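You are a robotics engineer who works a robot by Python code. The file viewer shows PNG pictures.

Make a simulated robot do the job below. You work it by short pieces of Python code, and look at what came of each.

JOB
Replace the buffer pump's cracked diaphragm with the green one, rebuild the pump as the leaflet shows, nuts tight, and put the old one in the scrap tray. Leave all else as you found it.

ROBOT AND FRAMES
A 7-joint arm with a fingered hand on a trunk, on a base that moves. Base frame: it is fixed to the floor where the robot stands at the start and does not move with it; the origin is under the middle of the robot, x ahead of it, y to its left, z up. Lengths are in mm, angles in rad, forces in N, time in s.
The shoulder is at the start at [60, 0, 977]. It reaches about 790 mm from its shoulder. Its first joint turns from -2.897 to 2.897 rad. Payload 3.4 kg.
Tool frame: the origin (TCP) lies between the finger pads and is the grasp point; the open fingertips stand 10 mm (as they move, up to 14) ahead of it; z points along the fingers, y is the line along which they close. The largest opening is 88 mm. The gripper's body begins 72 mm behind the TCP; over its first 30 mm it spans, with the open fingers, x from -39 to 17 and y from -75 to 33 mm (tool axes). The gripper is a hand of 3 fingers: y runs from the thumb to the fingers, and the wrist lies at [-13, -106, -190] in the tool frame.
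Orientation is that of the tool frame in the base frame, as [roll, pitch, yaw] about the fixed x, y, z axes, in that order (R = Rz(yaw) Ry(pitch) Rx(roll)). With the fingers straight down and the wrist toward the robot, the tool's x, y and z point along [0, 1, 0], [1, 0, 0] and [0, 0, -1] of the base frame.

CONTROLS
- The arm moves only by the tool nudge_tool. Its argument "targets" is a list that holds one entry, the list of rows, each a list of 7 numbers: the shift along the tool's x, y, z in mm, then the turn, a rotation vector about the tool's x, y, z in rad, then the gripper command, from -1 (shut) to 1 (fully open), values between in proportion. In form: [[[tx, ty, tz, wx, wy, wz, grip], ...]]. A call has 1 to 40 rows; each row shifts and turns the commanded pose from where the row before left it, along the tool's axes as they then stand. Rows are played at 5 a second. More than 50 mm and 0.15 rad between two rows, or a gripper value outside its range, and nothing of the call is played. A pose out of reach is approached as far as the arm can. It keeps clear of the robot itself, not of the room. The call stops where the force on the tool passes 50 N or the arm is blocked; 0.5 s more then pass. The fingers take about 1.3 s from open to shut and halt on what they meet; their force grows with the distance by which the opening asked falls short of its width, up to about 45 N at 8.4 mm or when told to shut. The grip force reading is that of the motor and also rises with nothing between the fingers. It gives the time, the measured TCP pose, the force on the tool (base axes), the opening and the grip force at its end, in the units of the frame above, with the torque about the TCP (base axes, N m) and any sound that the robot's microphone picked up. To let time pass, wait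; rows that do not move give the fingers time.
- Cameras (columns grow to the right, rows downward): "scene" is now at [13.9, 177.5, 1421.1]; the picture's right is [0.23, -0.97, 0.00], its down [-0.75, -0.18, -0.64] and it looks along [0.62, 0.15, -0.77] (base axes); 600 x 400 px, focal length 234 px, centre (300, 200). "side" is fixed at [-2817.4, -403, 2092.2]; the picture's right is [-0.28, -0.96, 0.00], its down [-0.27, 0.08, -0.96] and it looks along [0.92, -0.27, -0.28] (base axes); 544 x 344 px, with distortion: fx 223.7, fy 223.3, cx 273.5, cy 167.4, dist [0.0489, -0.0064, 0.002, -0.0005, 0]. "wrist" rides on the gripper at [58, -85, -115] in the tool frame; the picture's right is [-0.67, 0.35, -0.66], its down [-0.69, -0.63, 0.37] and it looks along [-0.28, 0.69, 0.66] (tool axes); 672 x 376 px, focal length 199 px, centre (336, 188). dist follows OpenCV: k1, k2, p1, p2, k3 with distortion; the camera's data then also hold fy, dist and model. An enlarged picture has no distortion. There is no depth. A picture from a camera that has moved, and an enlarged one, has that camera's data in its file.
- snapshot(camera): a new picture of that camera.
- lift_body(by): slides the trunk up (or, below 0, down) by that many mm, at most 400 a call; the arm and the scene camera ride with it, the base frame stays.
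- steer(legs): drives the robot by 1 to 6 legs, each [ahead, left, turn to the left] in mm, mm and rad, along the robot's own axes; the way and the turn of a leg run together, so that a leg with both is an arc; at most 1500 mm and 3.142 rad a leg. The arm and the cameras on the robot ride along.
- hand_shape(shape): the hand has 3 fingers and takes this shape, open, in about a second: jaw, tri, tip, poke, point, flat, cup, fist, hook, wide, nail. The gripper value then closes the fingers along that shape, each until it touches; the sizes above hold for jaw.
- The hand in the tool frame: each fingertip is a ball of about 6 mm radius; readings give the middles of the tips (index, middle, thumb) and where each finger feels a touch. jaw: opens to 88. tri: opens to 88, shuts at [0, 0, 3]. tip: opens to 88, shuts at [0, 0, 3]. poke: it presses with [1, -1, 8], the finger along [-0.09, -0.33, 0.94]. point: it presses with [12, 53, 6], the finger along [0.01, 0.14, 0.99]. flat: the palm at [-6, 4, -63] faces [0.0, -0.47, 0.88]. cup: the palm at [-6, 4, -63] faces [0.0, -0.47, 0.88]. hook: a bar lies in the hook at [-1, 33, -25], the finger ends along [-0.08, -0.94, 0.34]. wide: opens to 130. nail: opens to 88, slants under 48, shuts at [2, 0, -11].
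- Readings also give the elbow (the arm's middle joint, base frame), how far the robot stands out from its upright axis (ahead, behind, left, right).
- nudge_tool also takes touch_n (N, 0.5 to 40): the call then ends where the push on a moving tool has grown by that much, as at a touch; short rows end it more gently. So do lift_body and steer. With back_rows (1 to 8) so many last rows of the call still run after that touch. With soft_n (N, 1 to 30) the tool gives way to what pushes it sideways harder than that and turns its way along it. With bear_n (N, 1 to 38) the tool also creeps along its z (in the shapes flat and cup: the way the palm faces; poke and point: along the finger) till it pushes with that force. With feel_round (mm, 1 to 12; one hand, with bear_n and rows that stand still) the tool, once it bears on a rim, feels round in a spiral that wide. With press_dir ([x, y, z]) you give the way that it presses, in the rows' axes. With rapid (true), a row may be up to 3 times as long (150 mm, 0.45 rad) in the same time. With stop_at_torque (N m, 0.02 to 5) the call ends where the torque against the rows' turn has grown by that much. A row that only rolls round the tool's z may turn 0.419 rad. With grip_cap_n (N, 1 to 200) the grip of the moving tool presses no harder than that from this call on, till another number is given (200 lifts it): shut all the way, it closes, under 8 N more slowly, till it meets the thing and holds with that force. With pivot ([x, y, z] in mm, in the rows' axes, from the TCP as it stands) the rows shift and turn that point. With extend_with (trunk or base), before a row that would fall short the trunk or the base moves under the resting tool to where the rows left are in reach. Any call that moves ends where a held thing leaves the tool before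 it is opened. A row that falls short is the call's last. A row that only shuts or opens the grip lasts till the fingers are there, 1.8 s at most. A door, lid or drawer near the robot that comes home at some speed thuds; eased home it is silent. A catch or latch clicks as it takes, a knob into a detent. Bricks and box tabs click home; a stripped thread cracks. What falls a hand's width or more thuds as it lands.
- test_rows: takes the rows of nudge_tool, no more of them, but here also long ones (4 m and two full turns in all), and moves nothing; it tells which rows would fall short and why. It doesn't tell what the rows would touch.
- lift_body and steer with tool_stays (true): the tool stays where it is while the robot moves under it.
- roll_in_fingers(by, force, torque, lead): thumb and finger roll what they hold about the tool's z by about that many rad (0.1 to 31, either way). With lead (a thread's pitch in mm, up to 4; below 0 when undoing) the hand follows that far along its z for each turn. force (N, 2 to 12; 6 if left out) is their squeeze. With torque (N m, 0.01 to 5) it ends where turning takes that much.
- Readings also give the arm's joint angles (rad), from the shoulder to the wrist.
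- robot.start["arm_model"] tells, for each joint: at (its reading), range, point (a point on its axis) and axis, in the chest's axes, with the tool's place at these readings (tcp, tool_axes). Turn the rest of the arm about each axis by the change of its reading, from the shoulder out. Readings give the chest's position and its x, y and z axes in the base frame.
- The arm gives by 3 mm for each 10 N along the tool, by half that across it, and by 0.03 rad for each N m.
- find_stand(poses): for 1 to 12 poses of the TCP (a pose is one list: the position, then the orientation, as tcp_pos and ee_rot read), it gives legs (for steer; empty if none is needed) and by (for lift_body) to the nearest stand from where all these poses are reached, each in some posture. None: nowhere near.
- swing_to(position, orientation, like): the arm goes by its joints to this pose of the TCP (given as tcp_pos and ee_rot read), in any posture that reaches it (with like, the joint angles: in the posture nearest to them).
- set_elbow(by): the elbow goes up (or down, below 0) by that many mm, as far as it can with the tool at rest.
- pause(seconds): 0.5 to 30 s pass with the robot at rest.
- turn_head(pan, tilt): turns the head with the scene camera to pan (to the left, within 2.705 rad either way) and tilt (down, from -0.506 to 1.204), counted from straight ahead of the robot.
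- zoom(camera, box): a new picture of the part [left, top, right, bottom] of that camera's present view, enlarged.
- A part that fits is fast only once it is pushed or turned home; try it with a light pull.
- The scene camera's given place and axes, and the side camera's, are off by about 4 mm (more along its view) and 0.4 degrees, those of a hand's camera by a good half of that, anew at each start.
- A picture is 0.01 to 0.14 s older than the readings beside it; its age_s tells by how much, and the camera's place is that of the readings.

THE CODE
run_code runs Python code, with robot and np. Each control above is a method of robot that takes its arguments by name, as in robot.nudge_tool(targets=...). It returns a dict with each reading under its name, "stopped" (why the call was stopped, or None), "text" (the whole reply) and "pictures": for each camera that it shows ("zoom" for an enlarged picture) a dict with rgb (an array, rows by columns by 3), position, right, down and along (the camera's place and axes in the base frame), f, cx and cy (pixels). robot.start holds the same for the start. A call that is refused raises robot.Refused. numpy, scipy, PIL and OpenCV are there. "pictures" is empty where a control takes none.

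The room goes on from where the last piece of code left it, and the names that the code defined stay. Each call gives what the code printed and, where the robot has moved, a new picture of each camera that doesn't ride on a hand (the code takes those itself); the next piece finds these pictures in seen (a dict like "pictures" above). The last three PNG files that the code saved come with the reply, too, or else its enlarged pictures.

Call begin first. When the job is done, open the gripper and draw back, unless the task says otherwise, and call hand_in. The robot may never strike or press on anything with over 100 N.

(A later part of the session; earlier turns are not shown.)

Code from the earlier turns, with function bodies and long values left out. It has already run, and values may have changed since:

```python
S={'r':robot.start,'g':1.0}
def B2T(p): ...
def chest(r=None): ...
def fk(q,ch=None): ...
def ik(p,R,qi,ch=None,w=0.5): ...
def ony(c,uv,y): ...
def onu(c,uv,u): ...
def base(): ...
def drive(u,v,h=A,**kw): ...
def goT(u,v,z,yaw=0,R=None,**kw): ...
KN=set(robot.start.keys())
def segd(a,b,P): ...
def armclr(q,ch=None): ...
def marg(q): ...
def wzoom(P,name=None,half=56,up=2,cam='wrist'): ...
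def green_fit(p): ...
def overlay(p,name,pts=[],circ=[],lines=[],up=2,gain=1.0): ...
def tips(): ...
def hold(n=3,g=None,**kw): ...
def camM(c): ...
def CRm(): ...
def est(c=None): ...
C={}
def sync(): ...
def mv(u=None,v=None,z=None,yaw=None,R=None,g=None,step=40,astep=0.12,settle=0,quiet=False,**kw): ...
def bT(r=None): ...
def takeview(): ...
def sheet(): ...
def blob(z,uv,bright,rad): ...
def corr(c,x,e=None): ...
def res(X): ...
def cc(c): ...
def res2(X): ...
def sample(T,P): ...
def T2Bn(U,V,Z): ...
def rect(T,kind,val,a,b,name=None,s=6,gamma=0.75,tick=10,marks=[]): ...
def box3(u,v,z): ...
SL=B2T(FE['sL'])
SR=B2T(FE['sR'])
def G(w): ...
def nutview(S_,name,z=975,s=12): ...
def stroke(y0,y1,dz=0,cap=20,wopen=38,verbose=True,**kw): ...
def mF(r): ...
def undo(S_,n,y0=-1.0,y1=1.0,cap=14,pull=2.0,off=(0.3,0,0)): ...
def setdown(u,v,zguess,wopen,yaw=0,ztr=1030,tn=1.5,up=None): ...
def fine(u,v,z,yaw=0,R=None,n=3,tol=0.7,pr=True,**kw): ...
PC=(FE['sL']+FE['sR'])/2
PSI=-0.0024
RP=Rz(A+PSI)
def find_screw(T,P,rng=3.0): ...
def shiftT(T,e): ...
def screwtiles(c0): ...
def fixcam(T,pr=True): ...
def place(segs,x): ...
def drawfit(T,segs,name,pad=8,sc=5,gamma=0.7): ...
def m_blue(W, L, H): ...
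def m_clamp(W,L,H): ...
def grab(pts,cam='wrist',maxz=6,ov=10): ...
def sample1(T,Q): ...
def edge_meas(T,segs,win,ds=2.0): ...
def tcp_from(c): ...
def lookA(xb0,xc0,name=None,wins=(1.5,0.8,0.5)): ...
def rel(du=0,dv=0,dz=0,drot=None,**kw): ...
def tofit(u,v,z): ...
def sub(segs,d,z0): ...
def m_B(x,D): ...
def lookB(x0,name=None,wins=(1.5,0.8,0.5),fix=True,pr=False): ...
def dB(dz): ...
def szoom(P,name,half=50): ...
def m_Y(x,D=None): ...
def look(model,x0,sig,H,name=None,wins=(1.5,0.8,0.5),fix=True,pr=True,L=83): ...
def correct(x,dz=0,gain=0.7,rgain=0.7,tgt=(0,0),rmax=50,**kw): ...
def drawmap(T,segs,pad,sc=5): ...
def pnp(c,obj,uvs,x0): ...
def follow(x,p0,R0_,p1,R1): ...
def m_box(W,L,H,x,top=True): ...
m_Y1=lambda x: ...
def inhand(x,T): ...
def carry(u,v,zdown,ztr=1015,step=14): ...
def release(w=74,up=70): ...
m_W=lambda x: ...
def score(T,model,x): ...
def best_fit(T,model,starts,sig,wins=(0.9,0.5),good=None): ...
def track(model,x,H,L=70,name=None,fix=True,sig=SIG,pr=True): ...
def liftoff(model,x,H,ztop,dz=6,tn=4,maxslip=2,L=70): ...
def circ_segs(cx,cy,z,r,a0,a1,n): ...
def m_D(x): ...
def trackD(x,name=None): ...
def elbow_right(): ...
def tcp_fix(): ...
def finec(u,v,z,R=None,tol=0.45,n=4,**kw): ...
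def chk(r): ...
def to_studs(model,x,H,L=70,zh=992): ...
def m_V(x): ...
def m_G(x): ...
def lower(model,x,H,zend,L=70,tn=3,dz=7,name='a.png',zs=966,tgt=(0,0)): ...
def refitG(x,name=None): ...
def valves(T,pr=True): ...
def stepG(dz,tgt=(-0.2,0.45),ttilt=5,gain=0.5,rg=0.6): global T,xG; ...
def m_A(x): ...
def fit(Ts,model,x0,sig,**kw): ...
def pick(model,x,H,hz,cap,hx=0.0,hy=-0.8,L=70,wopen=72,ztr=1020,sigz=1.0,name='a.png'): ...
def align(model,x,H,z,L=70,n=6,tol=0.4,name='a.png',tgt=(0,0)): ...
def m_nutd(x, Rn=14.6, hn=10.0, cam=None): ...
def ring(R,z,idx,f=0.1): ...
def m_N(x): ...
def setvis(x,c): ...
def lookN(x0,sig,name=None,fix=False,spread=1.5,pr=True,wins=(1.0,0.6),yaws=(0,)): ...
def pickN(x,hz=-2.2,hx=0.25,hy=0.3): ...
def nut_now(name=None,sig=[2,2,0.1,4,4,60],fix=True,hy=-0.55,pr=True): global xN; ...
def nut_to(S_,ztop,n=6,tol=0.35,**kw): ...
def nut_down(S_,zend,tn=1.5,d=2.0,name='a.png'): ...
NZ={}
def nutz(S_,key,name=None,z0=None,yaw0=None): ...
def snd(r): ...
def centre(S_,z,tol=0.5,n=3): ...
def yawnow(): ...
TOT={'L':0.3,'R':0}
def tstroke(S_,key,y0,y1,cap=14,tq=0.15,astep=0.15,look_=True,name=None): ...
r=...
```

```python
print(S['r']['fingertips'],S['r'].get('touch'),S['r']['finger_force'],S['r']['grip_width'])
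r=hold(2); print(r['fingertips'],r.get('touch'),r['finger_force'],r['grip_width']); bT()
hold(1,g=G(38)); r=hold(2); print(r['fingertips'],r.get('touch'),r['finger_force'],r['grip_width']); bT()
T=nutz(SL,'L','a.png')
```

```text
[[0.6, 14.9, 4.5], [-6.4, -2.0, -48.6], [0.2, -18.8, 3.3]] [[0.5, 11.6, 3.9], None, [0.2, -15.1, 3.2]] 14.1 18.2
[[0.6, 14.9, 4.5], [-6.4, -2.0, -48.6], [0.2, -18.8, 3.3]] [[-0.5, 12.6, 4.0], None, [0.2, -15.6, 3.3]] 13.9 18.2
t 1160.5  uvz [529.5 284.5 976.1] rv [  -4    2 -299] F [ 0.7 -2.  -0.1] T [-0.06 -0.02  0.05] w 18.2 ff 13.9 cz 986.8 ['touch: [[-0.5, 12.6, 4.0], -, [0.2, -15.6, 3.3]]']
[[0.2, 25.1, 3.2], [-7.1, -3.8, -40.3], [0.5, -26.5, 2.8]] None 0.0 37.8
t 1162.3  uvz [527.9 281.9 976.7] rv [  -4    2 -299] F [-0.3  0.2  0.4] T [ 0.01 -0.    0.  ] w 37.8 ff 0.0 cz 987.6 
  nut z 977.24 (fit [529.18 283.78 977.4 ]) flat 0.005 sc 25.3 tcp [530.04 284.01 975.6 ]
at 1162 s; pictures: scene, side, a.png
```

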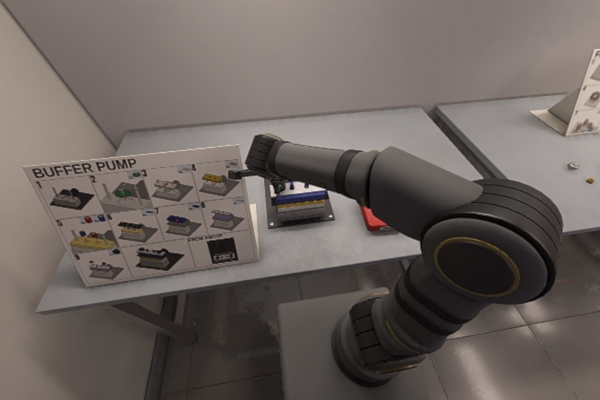

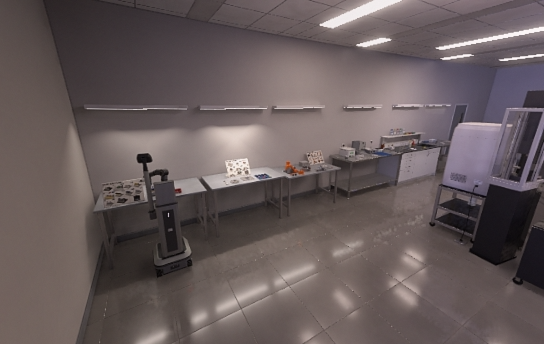

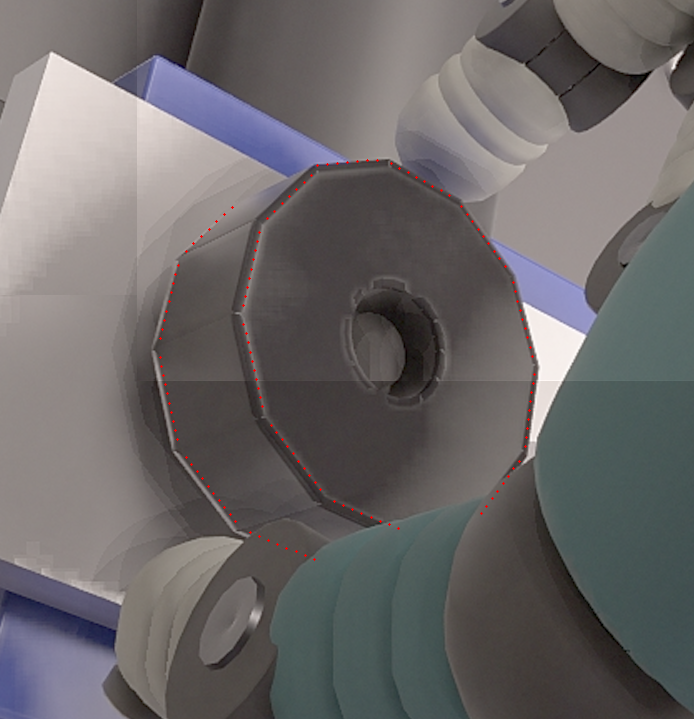

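```python
def tstroke(S_,key,ymax,y1,cap=10,tq=0.12,astep=0.15,name=None,span=None):
    fl=NZ[key][1]; y0=fl+np.floor((ymax-fl)/(np.pi/6))*(np.pi/6); z=NZ[key][0]-2.2
    if span: y1=y0-span
    r=mv(yaw=y0,g=G(38),astep=0.3,settle=2,quiet=True,touch_n=4)
    if r['stopped']: bT(r); raise RuntimeError('touch on the way back')
    e=centre(S_,z)
    hold(1,g=-1,grip_cap_n=cap); r0=hold(2); ya=yawnow()
    r=mv(z=B2T(C['p'])[2]-1.25*(y0-y1)/2/np.pi-0.1,yaw=y1,astep=astep,settle=3,quiet=True,stop_at_torque=tq); yb=yawnow(); TOT[key]+=ya-yb
    print(key,'y0 %.2f'%y0,'F0',mF(r0).round(1),'T0 %.2f'%r0['torque'][2],'| turned %.2f tot %.1f'%(ya-yb,TOT[key]),'F',mF(r).round(1),'T %.2f'%r['torque'][2],'w',r['grip_width'],(r['stopped'] or '')[:60],snd(r) or '')
    hold(1,g=G(38)); hold(1)
    nutz(S_,key,name); print('     expected flat %.3f'%((fl-(ya-yb))%(np.pi/6)))
    return r
for i in range(6):
    r=tstroke(SL,'L',1.12,-0.3,name='a.png')
    if r['stopped'] or NZ['L'][0]<975.4: break
```

```text
L y0 1.05 F0 [-0.7 -0.5  0. ] T0 0.00 | turned 1.35 tot 5.7 F [-1.  -2.1  0.1] T 0.05 w 21.6  
  nut z 977.10 (fit [528.34 284.6  978.53]) flat 0.227 sc 32.3 tcp [529.87 283.91 975.11]
     expected flat 0.224
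L y0 0.75 F0 [-0.  -0.5  0. ] T0 -0.02 | turned 1.05 tot 6.8 F [-0.5 -1.6  0.1] T 0.06 w 22.6  
  nut z 976.82 (fit [529.18 283.87 977.05]) flat 0.307 sc 22.1 tcp [529.46 284.17 975.35]
     expected flat 0.222
L y0 0.83 F0 [ 1.3 -1.1 -0.2] T0 -0.02 | turned 1.14 tot 7.9 F [-2.7 -3.3 -0.3] T 0.06 w 21.8  
  nut z 977.01 (fit [529.18 283.63 977.04]) flat 0.261 sc 29.5 tcp [530.44 283.22 974.08]
     expected flat 0.219
L y0 0.78 F0 [ 0.2  0.6 -0.2] T0 0.07 | turned 1.08 tot 9.0 F [ 0.8 -1.9  0.9] T 0.02 w 19.6  
  nut z 976.74 (fit [529.18 283.71 976.84]) flat 0.204 sc 30.1 tcp [529.85 284.31 974.92]
     expected flat 0.224
L y0 0.73 F0 [0.6 0.6 0.1] T0 -0.02 | turned 1.03 tot 10.0 F [2.8 1.1 0.1] T 0.01 w 19.9  
  nut z 976.46 (fit [529.18 283.91 976.73]) flat 0.259 sc 25.8 tcp [529.45 284.49 974.85]
     expected flat 0.223
L y0 0.78 F0 [ 0.3 -1.7  0.4] T0 -0.04 | turned 1.08 tot 11.1 F [-1.6 -2.1 -0.1] T -0.01 w 24.4  
  nut z 976.72 (fit [529.18 283.82 976.92]) flat 0.487 sc 26.4 tcp [530.02 284.84 975.3 ]
     expected flat 0.224
at 1215 s; pictures: scene, side, a.png
```

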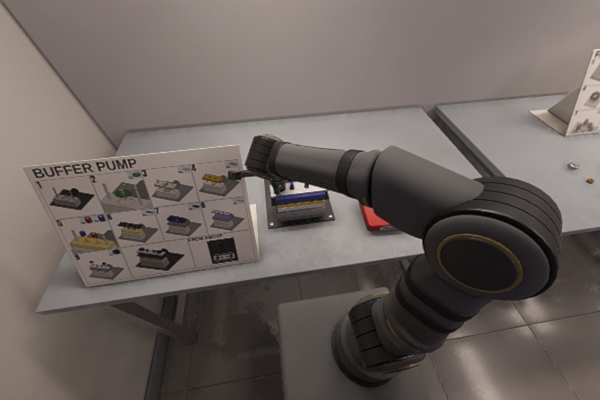

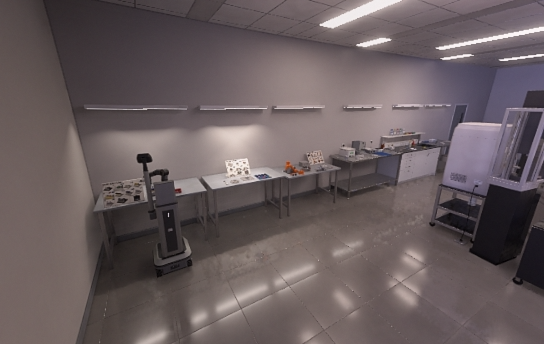

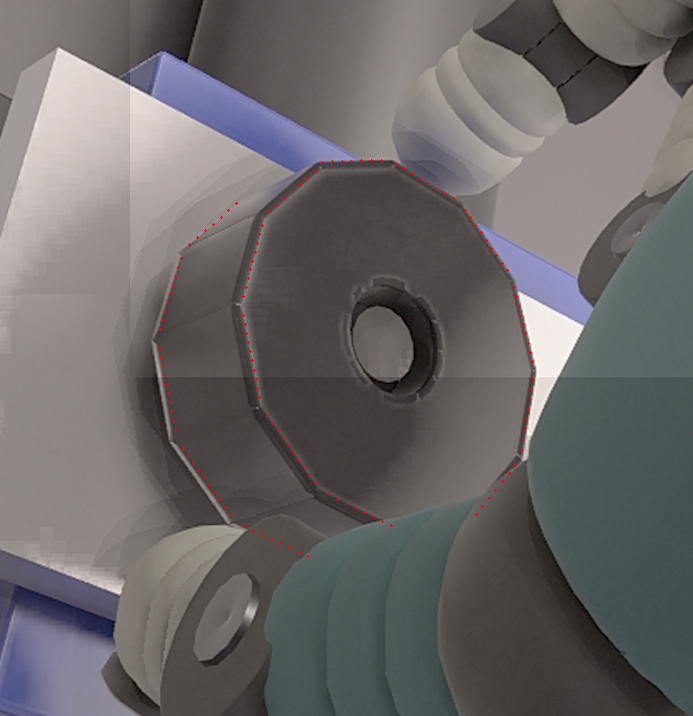

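```python
for i in range(5):
    r=tstroke(SL,'L',1.12,-0.3,cap=14,name='a.png')
    if r['stopped'] or NZ['L'][0]<975.2: break
```

```text
L y0 1.01 F0 [-0.2 -1.8  0. ] T0 -0.01 | turned 1.31 tot 12.4 F [-3.  -4.  -0.1] T 0.04 w 23.2  
  nut z 976.12 (fit [529.18 283.82 976.32]) flat 0.172 sc 25.0 tcp [530.31 284.55 973.98]
     expected flat 0.222
L y0 0.70 F0 [-1.5 -0.3  0.2] T0 0.00 | turned 1.00 tot 13.4 F [-1.3 -0.8 -0.1] T 0.07 w 21.7  
  nut z 975.77 (fit [529.18 283.95 976.07]) flat 0.366 sc 25.8 tcp [529.52 284.64 974.21]
     expected flat 0.217
L y0 0.89 F0 [ 2.2 -1.1 -0.3] T0 -0.04 | turned 1.19 tot 14.6 F [-3.  -4.3  0. ] T 0.03 w 22.5  
  nut z 975.81 (fit [529.18 283.78 975.97]) flat 0.204 sc 28.8 tcp [530.63 282.6  972.83]
     expected flat 0.222
L y0 0.73 F0 [-0.1 -1.  -0. ] T0 0.01 | turned 1.03 tot 15.6 F [-1.6 -1.9 -2.5] T 0.04 w 23.3  
  nut z 975.32 (fit [529.18 283.74 975.45]) flat 0.219 sc 25.7 tcp [530.73 284.15 973.85]
     expected flat 0.225
L y0 0.74 F0 [1.2 1.4 1. ] T0 -0.03 | turned 1.04 tot 16.7 F [-1.  -0.5  0.1] T 0.01 w 19.4  
  nut z 975.36 (fit [529.18 283.83 975.58]) flat 0.366 sc 24.5 tcp [530.74 283.88 973.55]
     expected flat 0.224
at 1264 s; pictures: scene, side, a.png
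```

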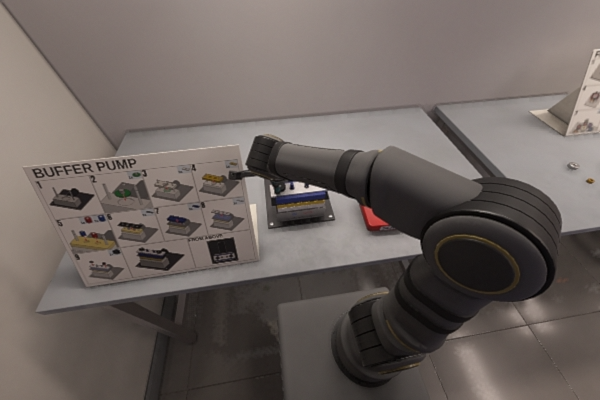

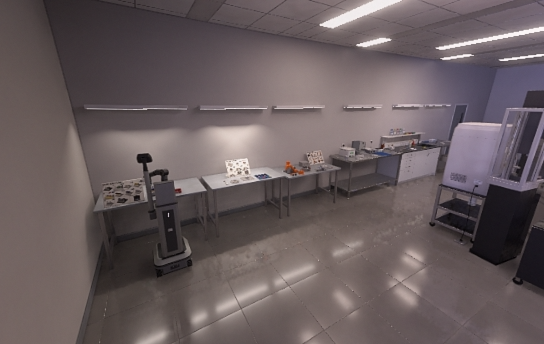

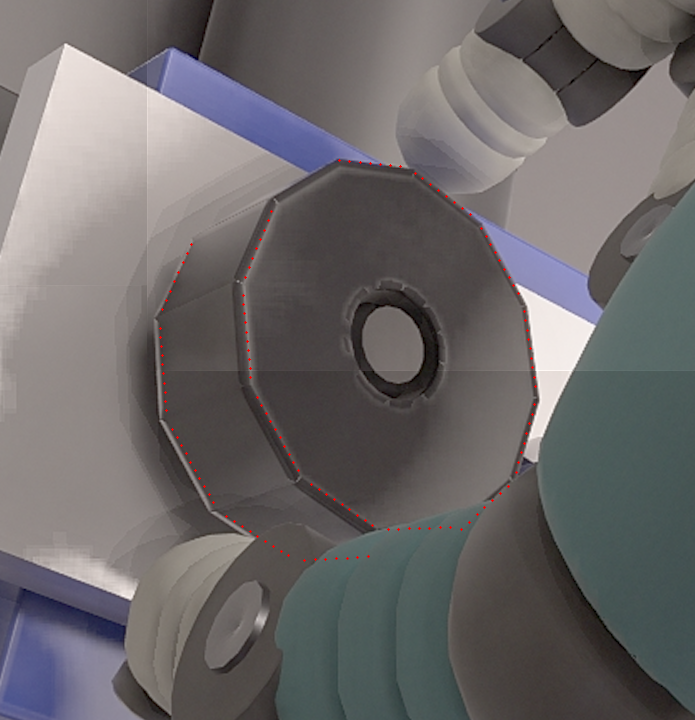

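```python
hold(1,g=G(46)); r=mv(yaw=0.1,astep=0.2,quiet=True,touch_n=4); r=mv(z=1020,step=10,touch_n=4); sync()
mv(741.5,165,1020,yaw=0,step=30,quiet=True); mv(z=905,step=25,settle=2,touch_n=4); print(S['r']['joint angles'])
fine(741.5,165,895)
x0=tofit(741.8,165.7,864.9); x0[5]=262
xN,T=lookN(x0,[3,3,0.02,0.1,0.1,200],'a.png',yaws=(0,-100,100))
```

```text
t 1268.4  uvz [ 528.1  283.5 1027.6] rv [ -3   3 100] F [ 0.2 -0.5  0.2] T [-0.02 -0.01  0.01] w 44.4 ff 0.1 cz 987.3 
t 1275.8  uvz [740.1 164.3 907.2] rv [-3  4  1] F [-0.2 -0.3  0.1] T [ 0.01 -0.02  0.02] w 44.4 ff 0.1 cz 987.4 
[0.623, 0.82, 1.012, 1.391, -1.07, 0.742, 0.621]
fine [741.92 165.12 892.63] rv [5. 4. 2.]
  nut [739.89 166.19 864.9 ] rot [  0.   0. 322.] hand [ 0.81 -1.55 27.8 ] sc 38.4
at 1279 s; pictures: scene, side, a.png
```

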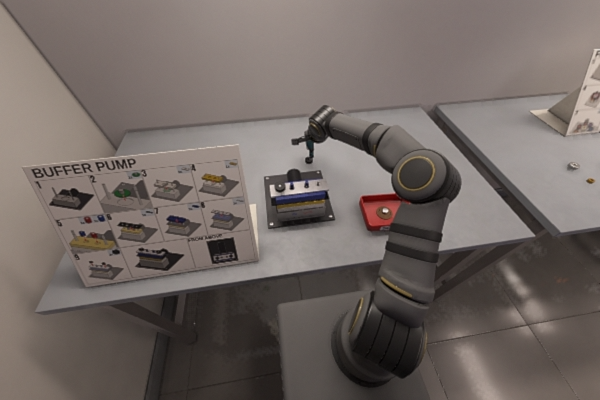

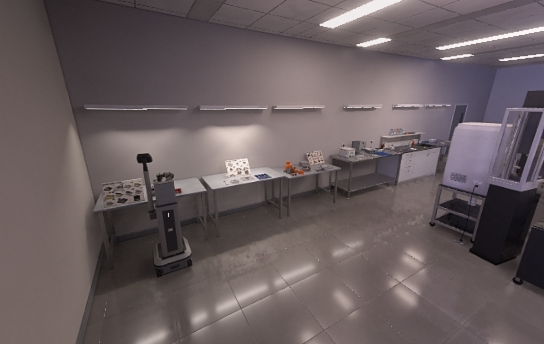

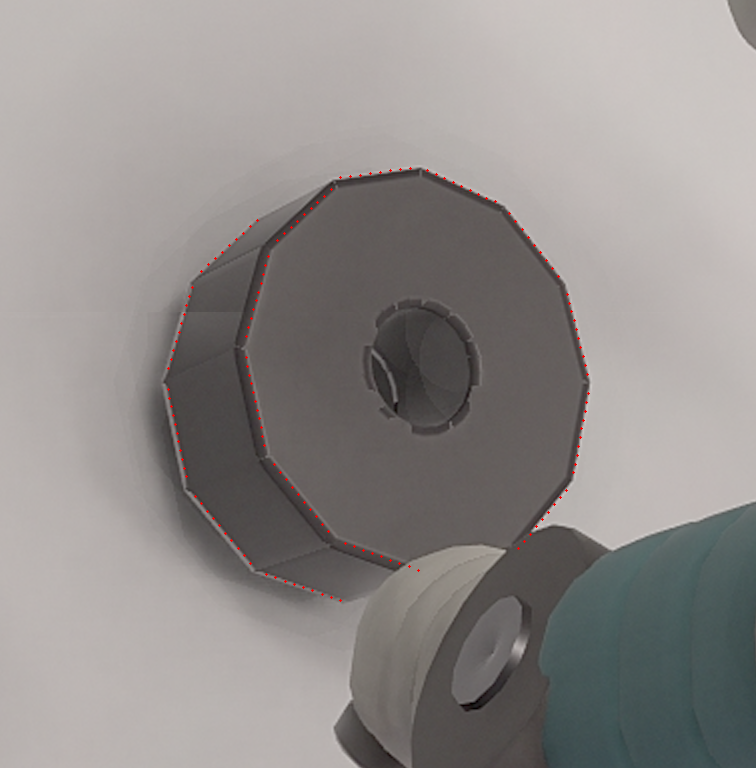

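```python
xN,T=pickN(xN,hx=0.3,hy=-0.2); bT()
hold(1,g=G(36)); hold(1,g=-1,grip_cap_n=12); hold(3); bT(); print(S['r']['fingertips'])
xN,T=lookN(xN,[3,3,0.1,0.1,0.1,60],'a.png')
chk(rel(dz=15,step=4,settle=2)); print(S['r']['fingertips'])
T=nut_now('b.png',fix=False)
```

```text
nut [741.06 164.88 864.91] rot [ -0.  -0. 328.] hand [-1.61  0.49 14.65] sc 39.2
   e [  1.23  -1.63 -16.85] rot [ 2. -1.  9.]
  nut [741.89 165.77 864.91] rot [ -0.  -0. 327.] hand [ 0.55 -0.8  -1.25] sc 37.9
   e [-0.65  0.04 -0.95] rot [ 1. -3. -3.]
  nut [738.58 164.83 864.9 ] rot [  0.   0. 351.] hand [ 0.99 -1.98 -4.49] sc 27.0
   e [-1.9   0.08  2.3 ] rot [ 1. -4. 21.]
  nut [739.8  165.3  864.89] rot [  0.   0. 342.] hand [-0.43 -0.32 -2.3 ] sc 34.6
   e [ 0.12 -0.73  0.1 ] rot [-5.  5.  3.]
  nut [739.69 164.6  864.9 ] rot [  0.  -0. 332.] hand [-0.09  0.24 -1.26] sc 36.0
   e [ 0.55 -0.22 -0.94] rot [-6.  7. -5.]
  nut [741.9  165.72 864.91] rot [ -0.  -0. 328.] hand [-0.77  0.9  -1.6 ] sc 36.6
   e [ 1.4  -0.64 -0.59] rot [ -7.   8. -10.]
  nut [741.48 166.34 864.89] rot [  0.   0. 334.] hand [ 1.02 -1.27 -3.56] sc 34.2
   e [-1.25  0.33  1.36] rot [ 0. -2. -5.]
t 1288.3  uvz [741.6 165.1 862.7] rv [ -1   2 334] F [-0.2 -0.3  0.1] T [ 0.01 -0.    0.03] w 44.4 ff 0.1 cz 989.0 
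t 1291.8  uvz [741.7 165.2 862.6] rv [ -1   4 337] F [ 0.1 -0.1 -0.1] T [0.   0.01 0.01] w 24.5 ff 5.3 cz 989.0 ['touch: [[0.4, 15.1, 2.7], -, [1.5, -15.6, 2.7]]']
[[-0.6, 18.5, 2.9], [-6.4, -1.5, -48.7], [-0.3, -18.7, 2.3]]
  nut [741.55 167.17 864.91] rot [  0.   0. 307.] hand [ 1.64 -0.95 -3.75] sc 33.8
t 1293.3  uvz [741.5 164.7 878.5] rv [ -1   4 337] F [-0.1 -0.1 -0.1] T [-0.01  0.01  0.  ] w 24.5 ff 5.8 cz 989.0 ['touch: [[1.0, 15.1, 2.6], -, [1.4, -14.8, 2.7]]']
[[-0.6, 18.5, 2.9], [-6.4, -1.5, -48.7], [-0.3, -18.7, 2.3]]
  nut [741.08 165.12 880.81] bottom [741.01 165.08 865.81] rot [  2.   3. 305.] hand [ 1.34 -0.55 -3.18] tool z [-5. -3.]
at 1293 s; pictures: scene, side, a.png, b.png
```

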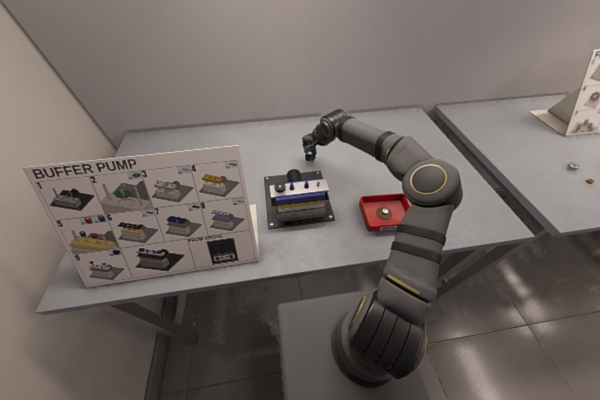

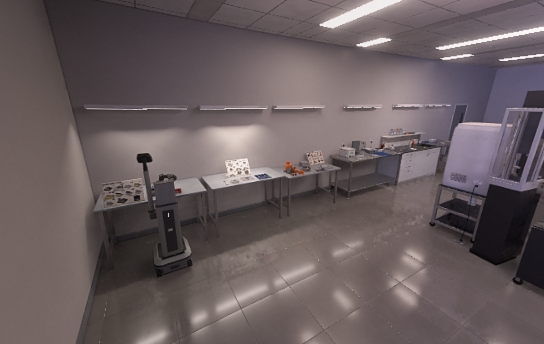

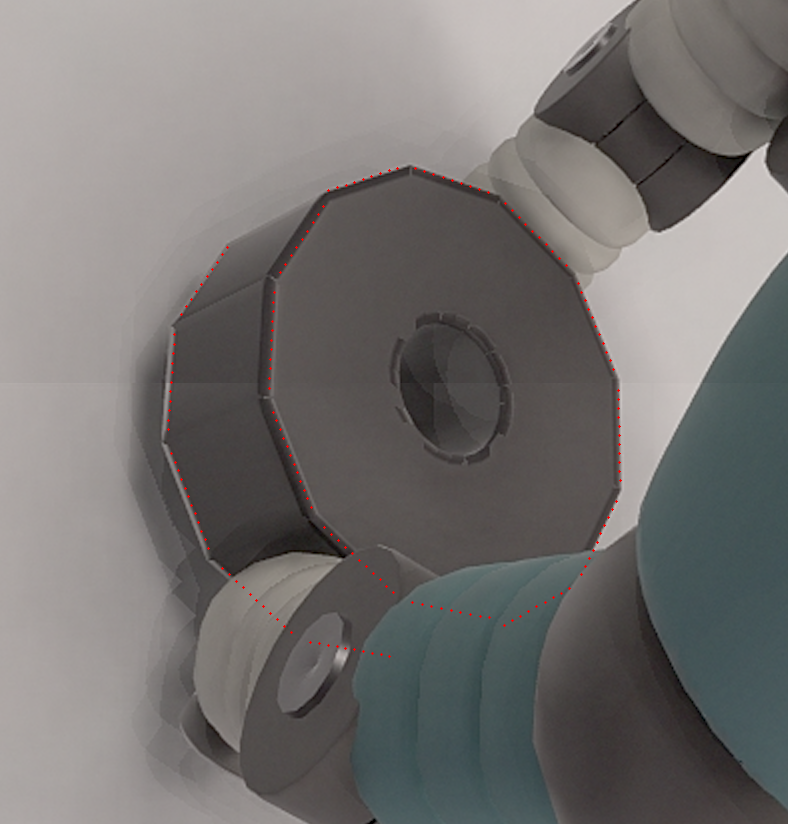

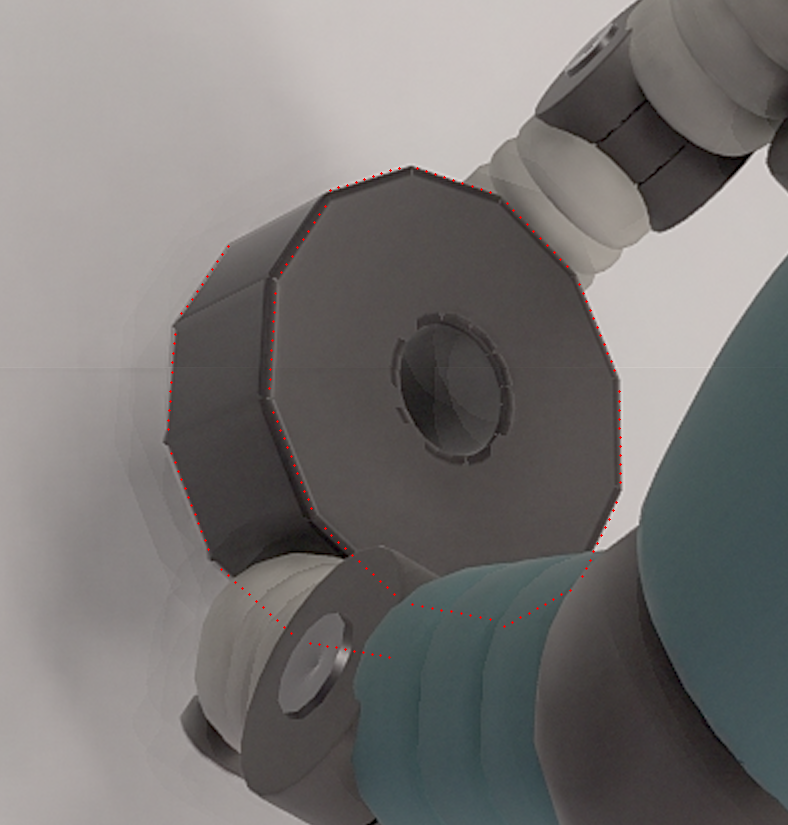

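```python
nut_now.__defaults__=(None,[2,2,0.1,4,4,60],True,-0.25,True)
chk(mv(z=1020,step=15,quiet=True))
chk(mv(SR[0]+0.7,SR[1]-1,1020,yaw=0.3,step=20,quiet=True,settle=1)); chk(mv(z=1008,step=6,settle=2))
print(S['r']['joint angles'],S['r']['fingertips'])
T=nut_now('a.png')
T=fixcam(grab(box3((SR[0]-15,SR[0]+15),(SR[1]-15,SR[1]+15),(960,978))))
rect(T,'top',975,(SR[1]-25,SR[1]+25),(SR[0]-25,SR[0]+25),'b.png',s=16,gamma=0.8,marks=[(SR[0],SR[1],3.1),(SR[0],SR[1],4)])
T=nut_to(SR,994.5); drawfit(T,m_N(xN),'c.png',pad=20,sc=10,gamma=0.55); bT()
```

```text
t 1300.0  uvz [ 531.6  177.5 1008. ] rv [  3   0 299] F [-0.2 -0.2 -0. ] T [ 0.02 -0.03 -0.01] w 24.5 ff 5.5 cz 987.9 ['touch: [[0.7, 14.0, 2.8], -, [0.7, -14.1, 1.4]]']
[1.772, 0.703, 2.14, 2.114, -0.778, 0.852, 0.34] [[-0.4, 18.3, 3.1], [-6.4, -1.5, -48.7], [-1.4, -19.2, 2.2]]
  nut [ 531.71  179.7  1009.98] bottom [531.74 179.76 994.98] rot [ 10.  -4. 295.] hand [ 1.72 -0.25 -2.48] tool z [2. 4.]
fix [('FL', 123), ('FR', 132), ('BL', 71)] e [0.27 0.04 1.03] [ 0.1 -0.  -0.5] res 0.4
  nut [ 531.69  179.76 1010.03] bottom [531.72 179.82 995.03] rot [ 10.  -4. 303.] hand [ 1.79 -0.25 -2.54] tool z [2. 4.]
  nut [529.41 179.29 996.14] bottom [529.41 179.37 981.14] rot [ 11.   1. 300.] hand [ 1.9  -0.25 -2.63] tool z [-0.  5.]
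  nut [528.67 179.69 994.96] bottom [528.68 179.61 979.96] rot [  2.   3. 294.] hand [ 1.87 -0.25 -2.62] tool z [ 1. -5.]
t 1302.6  uvz [529.5 176.4 992.3] rv [ -5   3 302] F [ 0.1 -0.2 -0.5] T [ 0.01 -0.02 -0.03] w 24.5 ff 5.6 cz 987.9 ['touch: [[1.0, 14.0, 2.9], -, [1.0, -14.7, 1.9]]']
at 1303 s; pictures: scene, side, a.png, b.png, c.png
```

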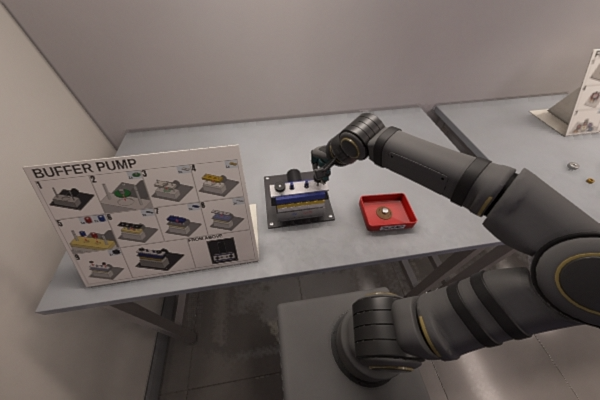

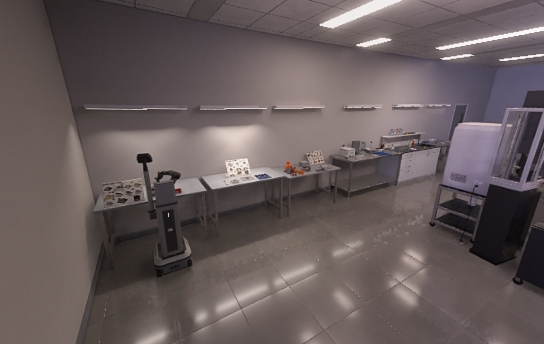

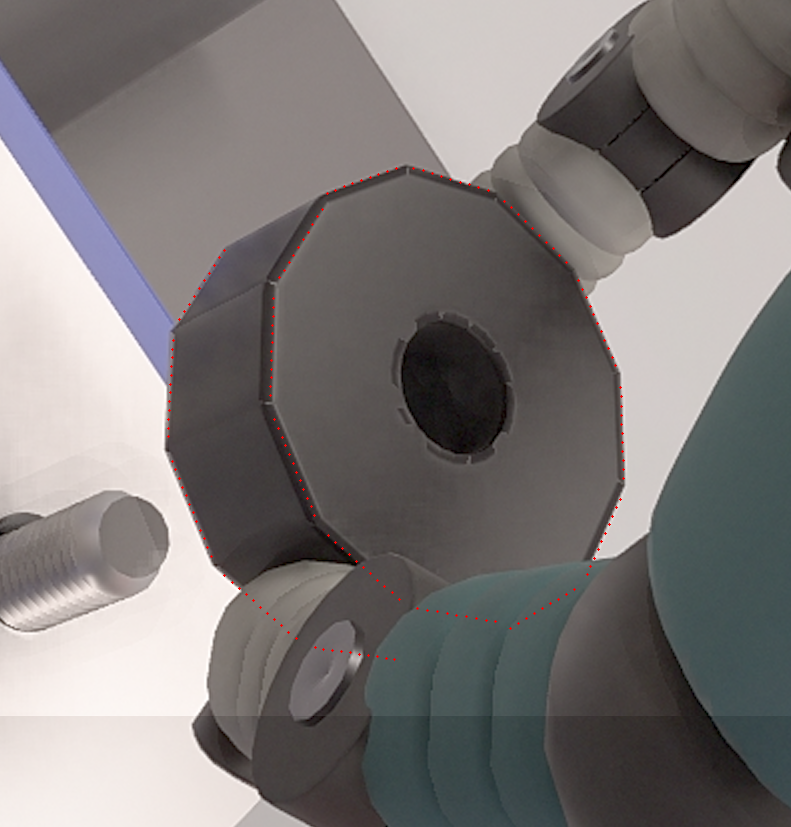

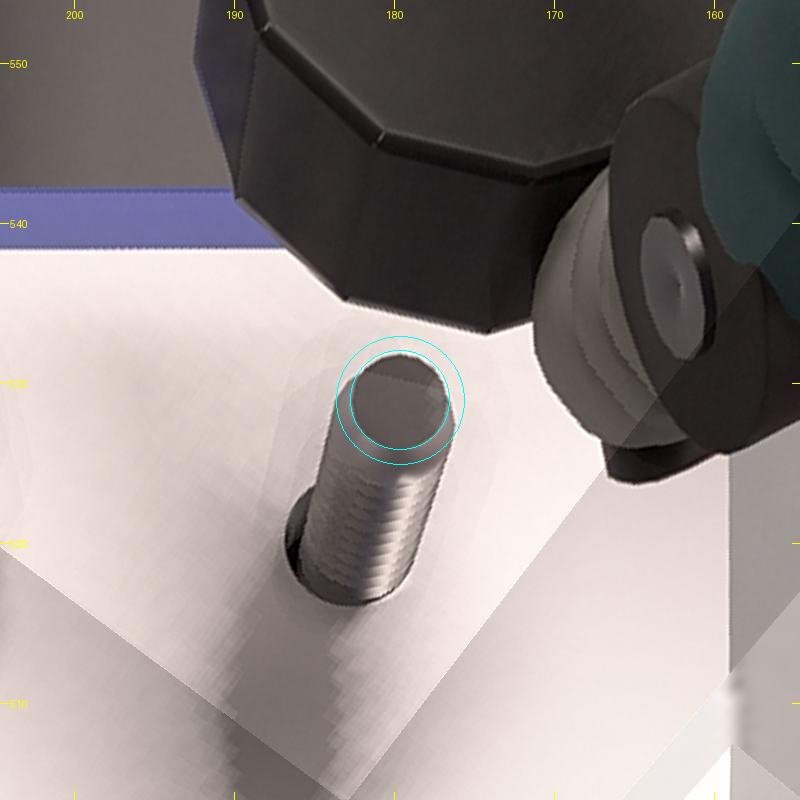

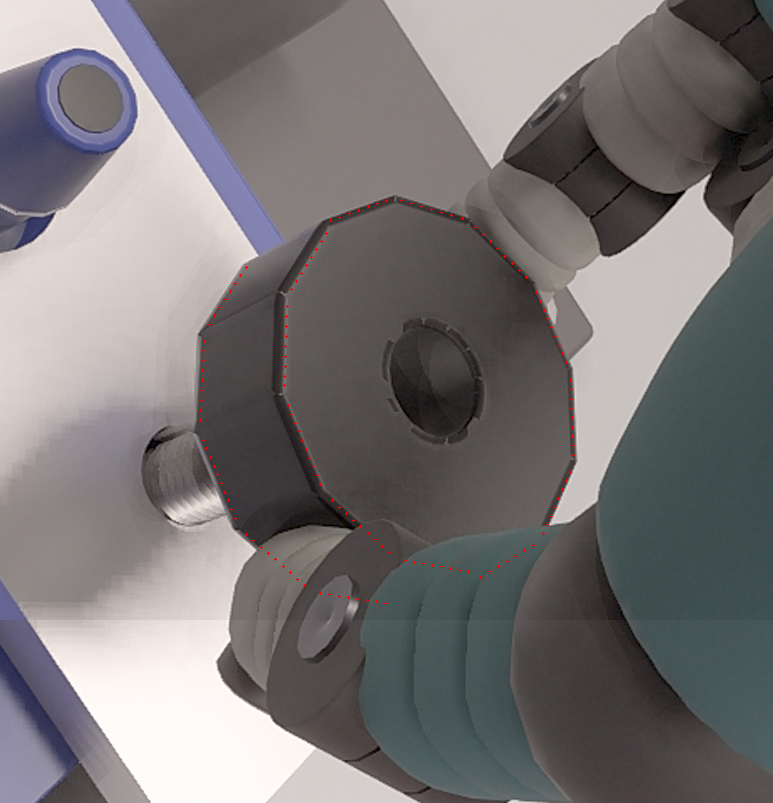

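```python
nut_now.__defaults__=(None,[2,2,0.1,10,10,60],True,-0.35,True)
nut_down(SR,977,tn=2.0,d=1.6)
```

```text
F [-0.4  0.1 -0.3]   nut [527.58 179.1  993.06] bottom [527.59 179.03 978.06] rot [  6.   3. 299.] hand [ 1.9  -0.35 -2.72] tool z [ 1. -4.]
F [-0.1 -0.4 -0.6]   nut [528.36 179.28 991.64] bottom [528.36 179.22 976.64] rot [  7.   1. 292.] hand [ 1.9  -0.35 -2.71] tool z [ 0. -4.]
F [0.2 0.1 0. ]   nut [528.14 180.31 989.95] bottom [528.14 180.23 974.95] rot [  9. -12. 267.] hand [ 2.36 -0.35 -2.18] tool z [-0. -6.]
F [ 0.8 -0.5  0.1]   nut [528.88 180.56 988.64] bottom [528.88 180.47 973.64] rot [ -3.  -8. 269.] hand [ 2.32 -0.35 -2.4 ] tool z [-0. -6.]
F [-0.1 -0.6 -0.3]   nut [529.18 180.46 987.35] bottom [529.2  180.38 972.35] rot [-13.  -8. 270.] hand [ 2.3  -0.35 -2.38] tool z [ 1. -5.]
F [-0.1  0.2 -0.1]   nut [529.   179.91 985.73] bottom [528.99 179.81 970.73] rot [  0.   3. 285.] hand [ 2.09 -0.35 -2.64] tool z [-0. -6.]
F [-0.2  0.1 -0.6]   nut [529.74 179.84 983.04] bottom [529.74 179.77 968.04] rot [ -3.   5. 291.] hand [ 2.07 -0.35 -2.59] tool z [ 0. -5.]
F [ 0.3  0.1 -0.4]   nut [529.57 179.57 981.82] bottom [529.56 179.48 966.82] rot [ -3.   4. 287.] hand [ 2.19 -0.35 -2.68] tool z [-0. -6.]
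F [ 0.5  0.  -0.1]   nut [528.37 179.5  980.5 ] bottom [528.38 179.42 965.5 ] rot [-33. -19. 285.] hand [ 2.59 -0.35 -2.66] tool z [ 0. -5.]
F [ 0.6 -0.9  0.1]   nut [528.72 180.08 979.36] bottom [528.73 180.01 964.36] rot [-29. -13. 328.] hand [ 3.04 -0.35 -2.68] tool z [ 0. -5.]
F [ 1.7 -1.6 -2.4] stopped in row 3: the for  nut [528.54 179.89 978.65] bottom [528.53 179.81 963.65] rot [-31. -32. 326.] hand [ 3.11 -0.35 -2.66] tool z [-0. -5.]
t 1315.7 stopped in row 3: the force on the tool changed by as much as was aske uvz [529.5 177.9 975.7] rv [ -6   3 302] F [ 1.7 -1.6 -2.4] T [ 0.   -0.04  0.03] w 23.3 ff 7.1 cz 987.9 ['touch: [[0.6, 14.7, 2.9], -, [0.2, -14.1, 2.5]]']
at 1316 s; pictures: scene, side, a.png
```

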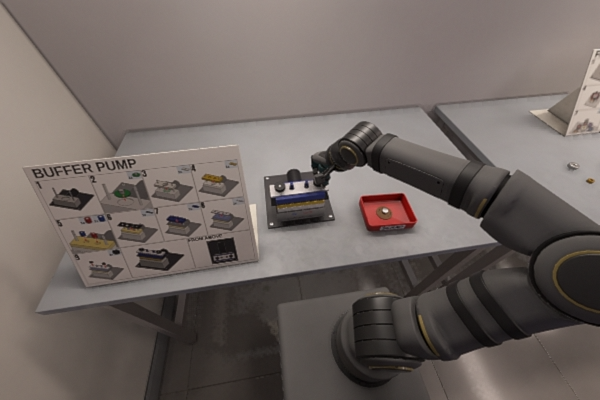

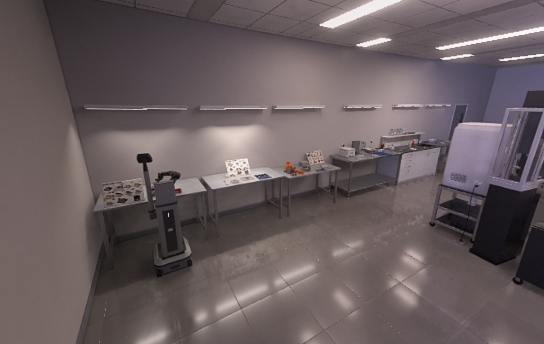

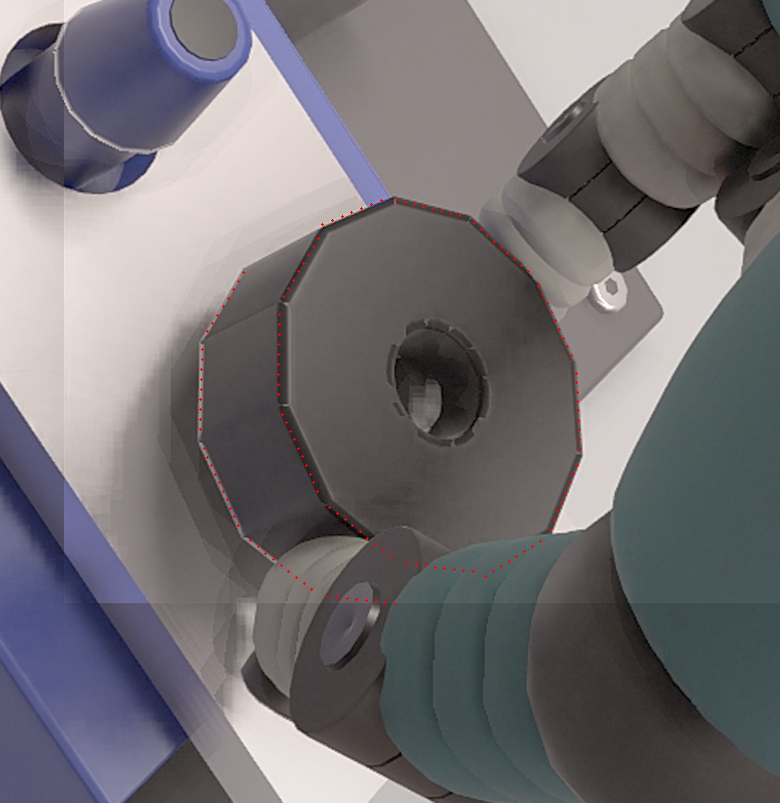

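```python
hold(1,g=G(38)); hold(1); bT()
nutz(SR,'R','b.png',z0=978.6)
for i in range(2):
    r=tstroke(SR,'R',1.05,-0.75,cap=12,name='a.png')
    if r['stopped']: break
print(S['r']['joint angles'])
```

```text
t 1317.4  uvz [529.1 178.5 976.2] rv [ -5   3 302] F [-0.1 -0.3  0.1] T [-0.   -0.01 -0.02] w 37.4 ff 0.0 cz 987.9 
  nut z 978.70 (fit [527.55 180.05 980.3 ]) flat 0.366 sc 34.9 tcp [529.43 177.56 976.61]
R y0 0.89 F0 [ 0.4  0.5 -0.2] T0 0.00 | turned 1.64 tot 1.6 F [ 0.2 -1.8  1.5] T 0.05 w 19.5  
  nut z 978.37 (fit [528.94 179.66 978.38]) flat 0.350 sc 28.9 tcp [529.11 179.79 976.25]
     expected flat 0.298
R y0 0.87 F0 [0.  0.1 0.1] T0 -0.04 | turned 1.63 tot 3.3 F [-2.  -2.3  0. ] T 0.01 w 21.9  
  nut z 978.14 (fit [528.71 180.55 979.19]) flat 0.391 sc 29.9 tcp [530.97 180.27 976.83]
     expected flat 0.288
[1.777, 0.248, 2.227, 2.089, -0.901, 1.115, 1.573]
at 1335 s; pictures: scene, side, b.png, a.png
```

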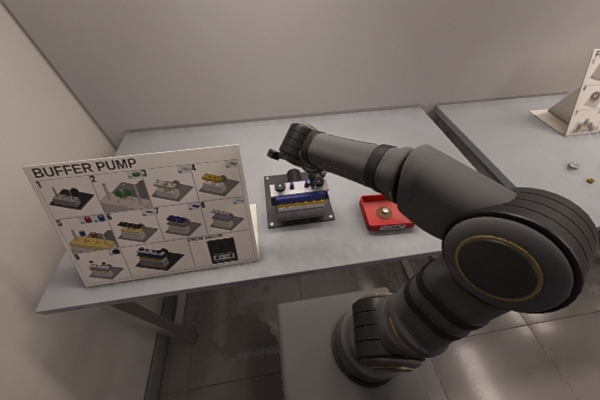

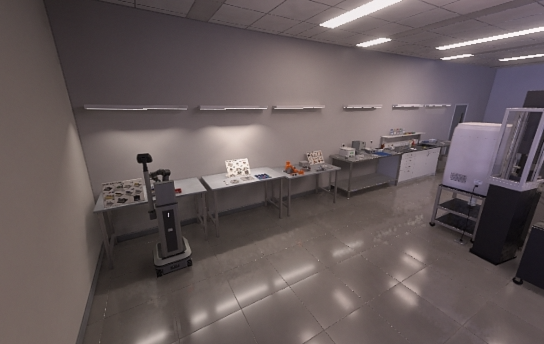

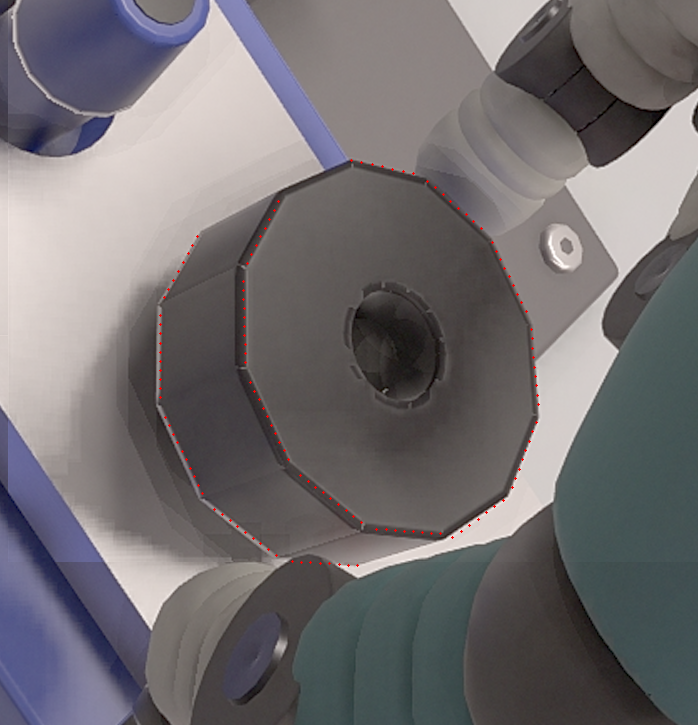

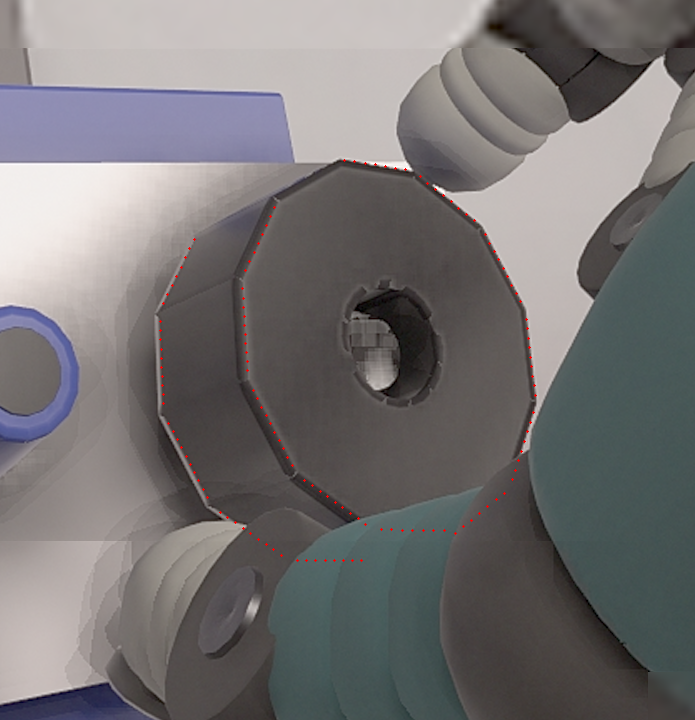

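```python
for i in range(9):
    r=tstroke(SR,'R',1.05,-0.7,cap=14,name='a.png')
    if r['stopped'] or NZ['R'][0]<975.5: break
print(S['r']['joint angles'])
```

```text
R y0 0.91 F0 [ 0.9 -0.6 -0. ] T0 -0.03 | turned 1.61 tot 4.9 F [-2.6 -1.2 -0.2] T 0.04 w 22.9  
  nut z 977.82 (fit [528.73 180.29 978.58]) flat 0.446 sc 32.5 tcp [529.54 179.18 976.6 ]
     expected flat 0.349
R y0 0.97 F0 [1.4 1.  0.2] T0 0.01 | turned 1.68 tot 6.6 F [ 0.9 -2.4  0.2] T 0.04 w 21.2  
  nut z 977.59 (fit [528.46 181.19 979.36]) flat 0.385 sc 28.2 tcp [528.99 180.43 975.27]
     expected flat 0.339
R y0 0.91 F0 [-0.2 -2.4 -0. ] T0 -0.01 | turned 1.61 tot 8.2 F [-3.5 -3.8 -1.2] T 0.01 w 22.4  
  nut z 977.13 (fit [528.59 180.57 978.23]) flat 0.446 sc 30.7 tcp [529.43 179.67 974.86]
     expected flat 0.346
R y0 0.97 F0 [ 0.1 -0.1  0. ] T0 -0.05 | turned 1.67 tot 9.8 F [-2.6 -4.5 -0.2] T 0.03 w 22.7  
  nut z 976.78 (fit [528.7  180.53 977.79]) flat 0.401 sc 27.4 tcp [530.16 179.96 973.67]
     expected flat 0.342
R y0 0.92 F0 [-0.3 -0.4 -0. ] T0 0.00 | turned 1.62 tot 11.5 F [-1.2  0.4 -0.1] T 0.04 w 22.9  
  nut z 976.39 (fit [527.97 181.81 979.02]) flat 0.414 sc 30.1 tcp [529.59 179.75 975.53]
     expected flat 0.349
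R y0 0.94 F0 [ 1.1 -1.9  0.4] T0 -0.04 | turned 1.64 tot 13.1 F [-2.7 -2.2  0. ] T 0.04 w 22.3  
  nut z 976.19 (fit [528.93 179.65 976.2 ]) flat 0.432 sc 25.5 tcp [529.3  180.21 975.03]
     expected flat 0.344
R y0 0.96 F0 [ 0.8 -0.2  0.1] T0 -0.04 | turned 1.66 tot 14.8 F [-0.8 -4.5  0. ] T 0.03 w 21.3  
  nut z 975.89 (fit [528.95 179.66 975.9 ]) flat 0.391 sc 27.9 tcp [529.57 179.6  972.96]
     expected flat 0.347
R y0 0.91 F0 [-1.1 -0.7 -0. ] T0 0.01 | turned 1.62 tot 16.4 F [-4.9 -1.6  0.4] T 0.01 w 22.7  
  nut z 975.71 (fit [528.69 180.5  976.7 ]) flat 0.420 sc 29.5 tcp [530.54 179.21 973.7 ]
     expected flat 0.343
R y0 0.94 F0 [ 0.9 -0.1  0.1] T0 -0.04 | turned 1.64 tot 18.0 F [-3.4 -3.   0.1] T 0.00 w 23.4  
  nut z 975.31 (fit [528.62 180.6  976.43]) flat 0.396 sc 29.8 tcp [529.87 179.31 973.14]
     expected flat 0.346
[1.765, 0.286, 2.22, 2.119, -0.941, 1.096, 1.56]
at 1437 s; pictures: scene, side, a.png
```

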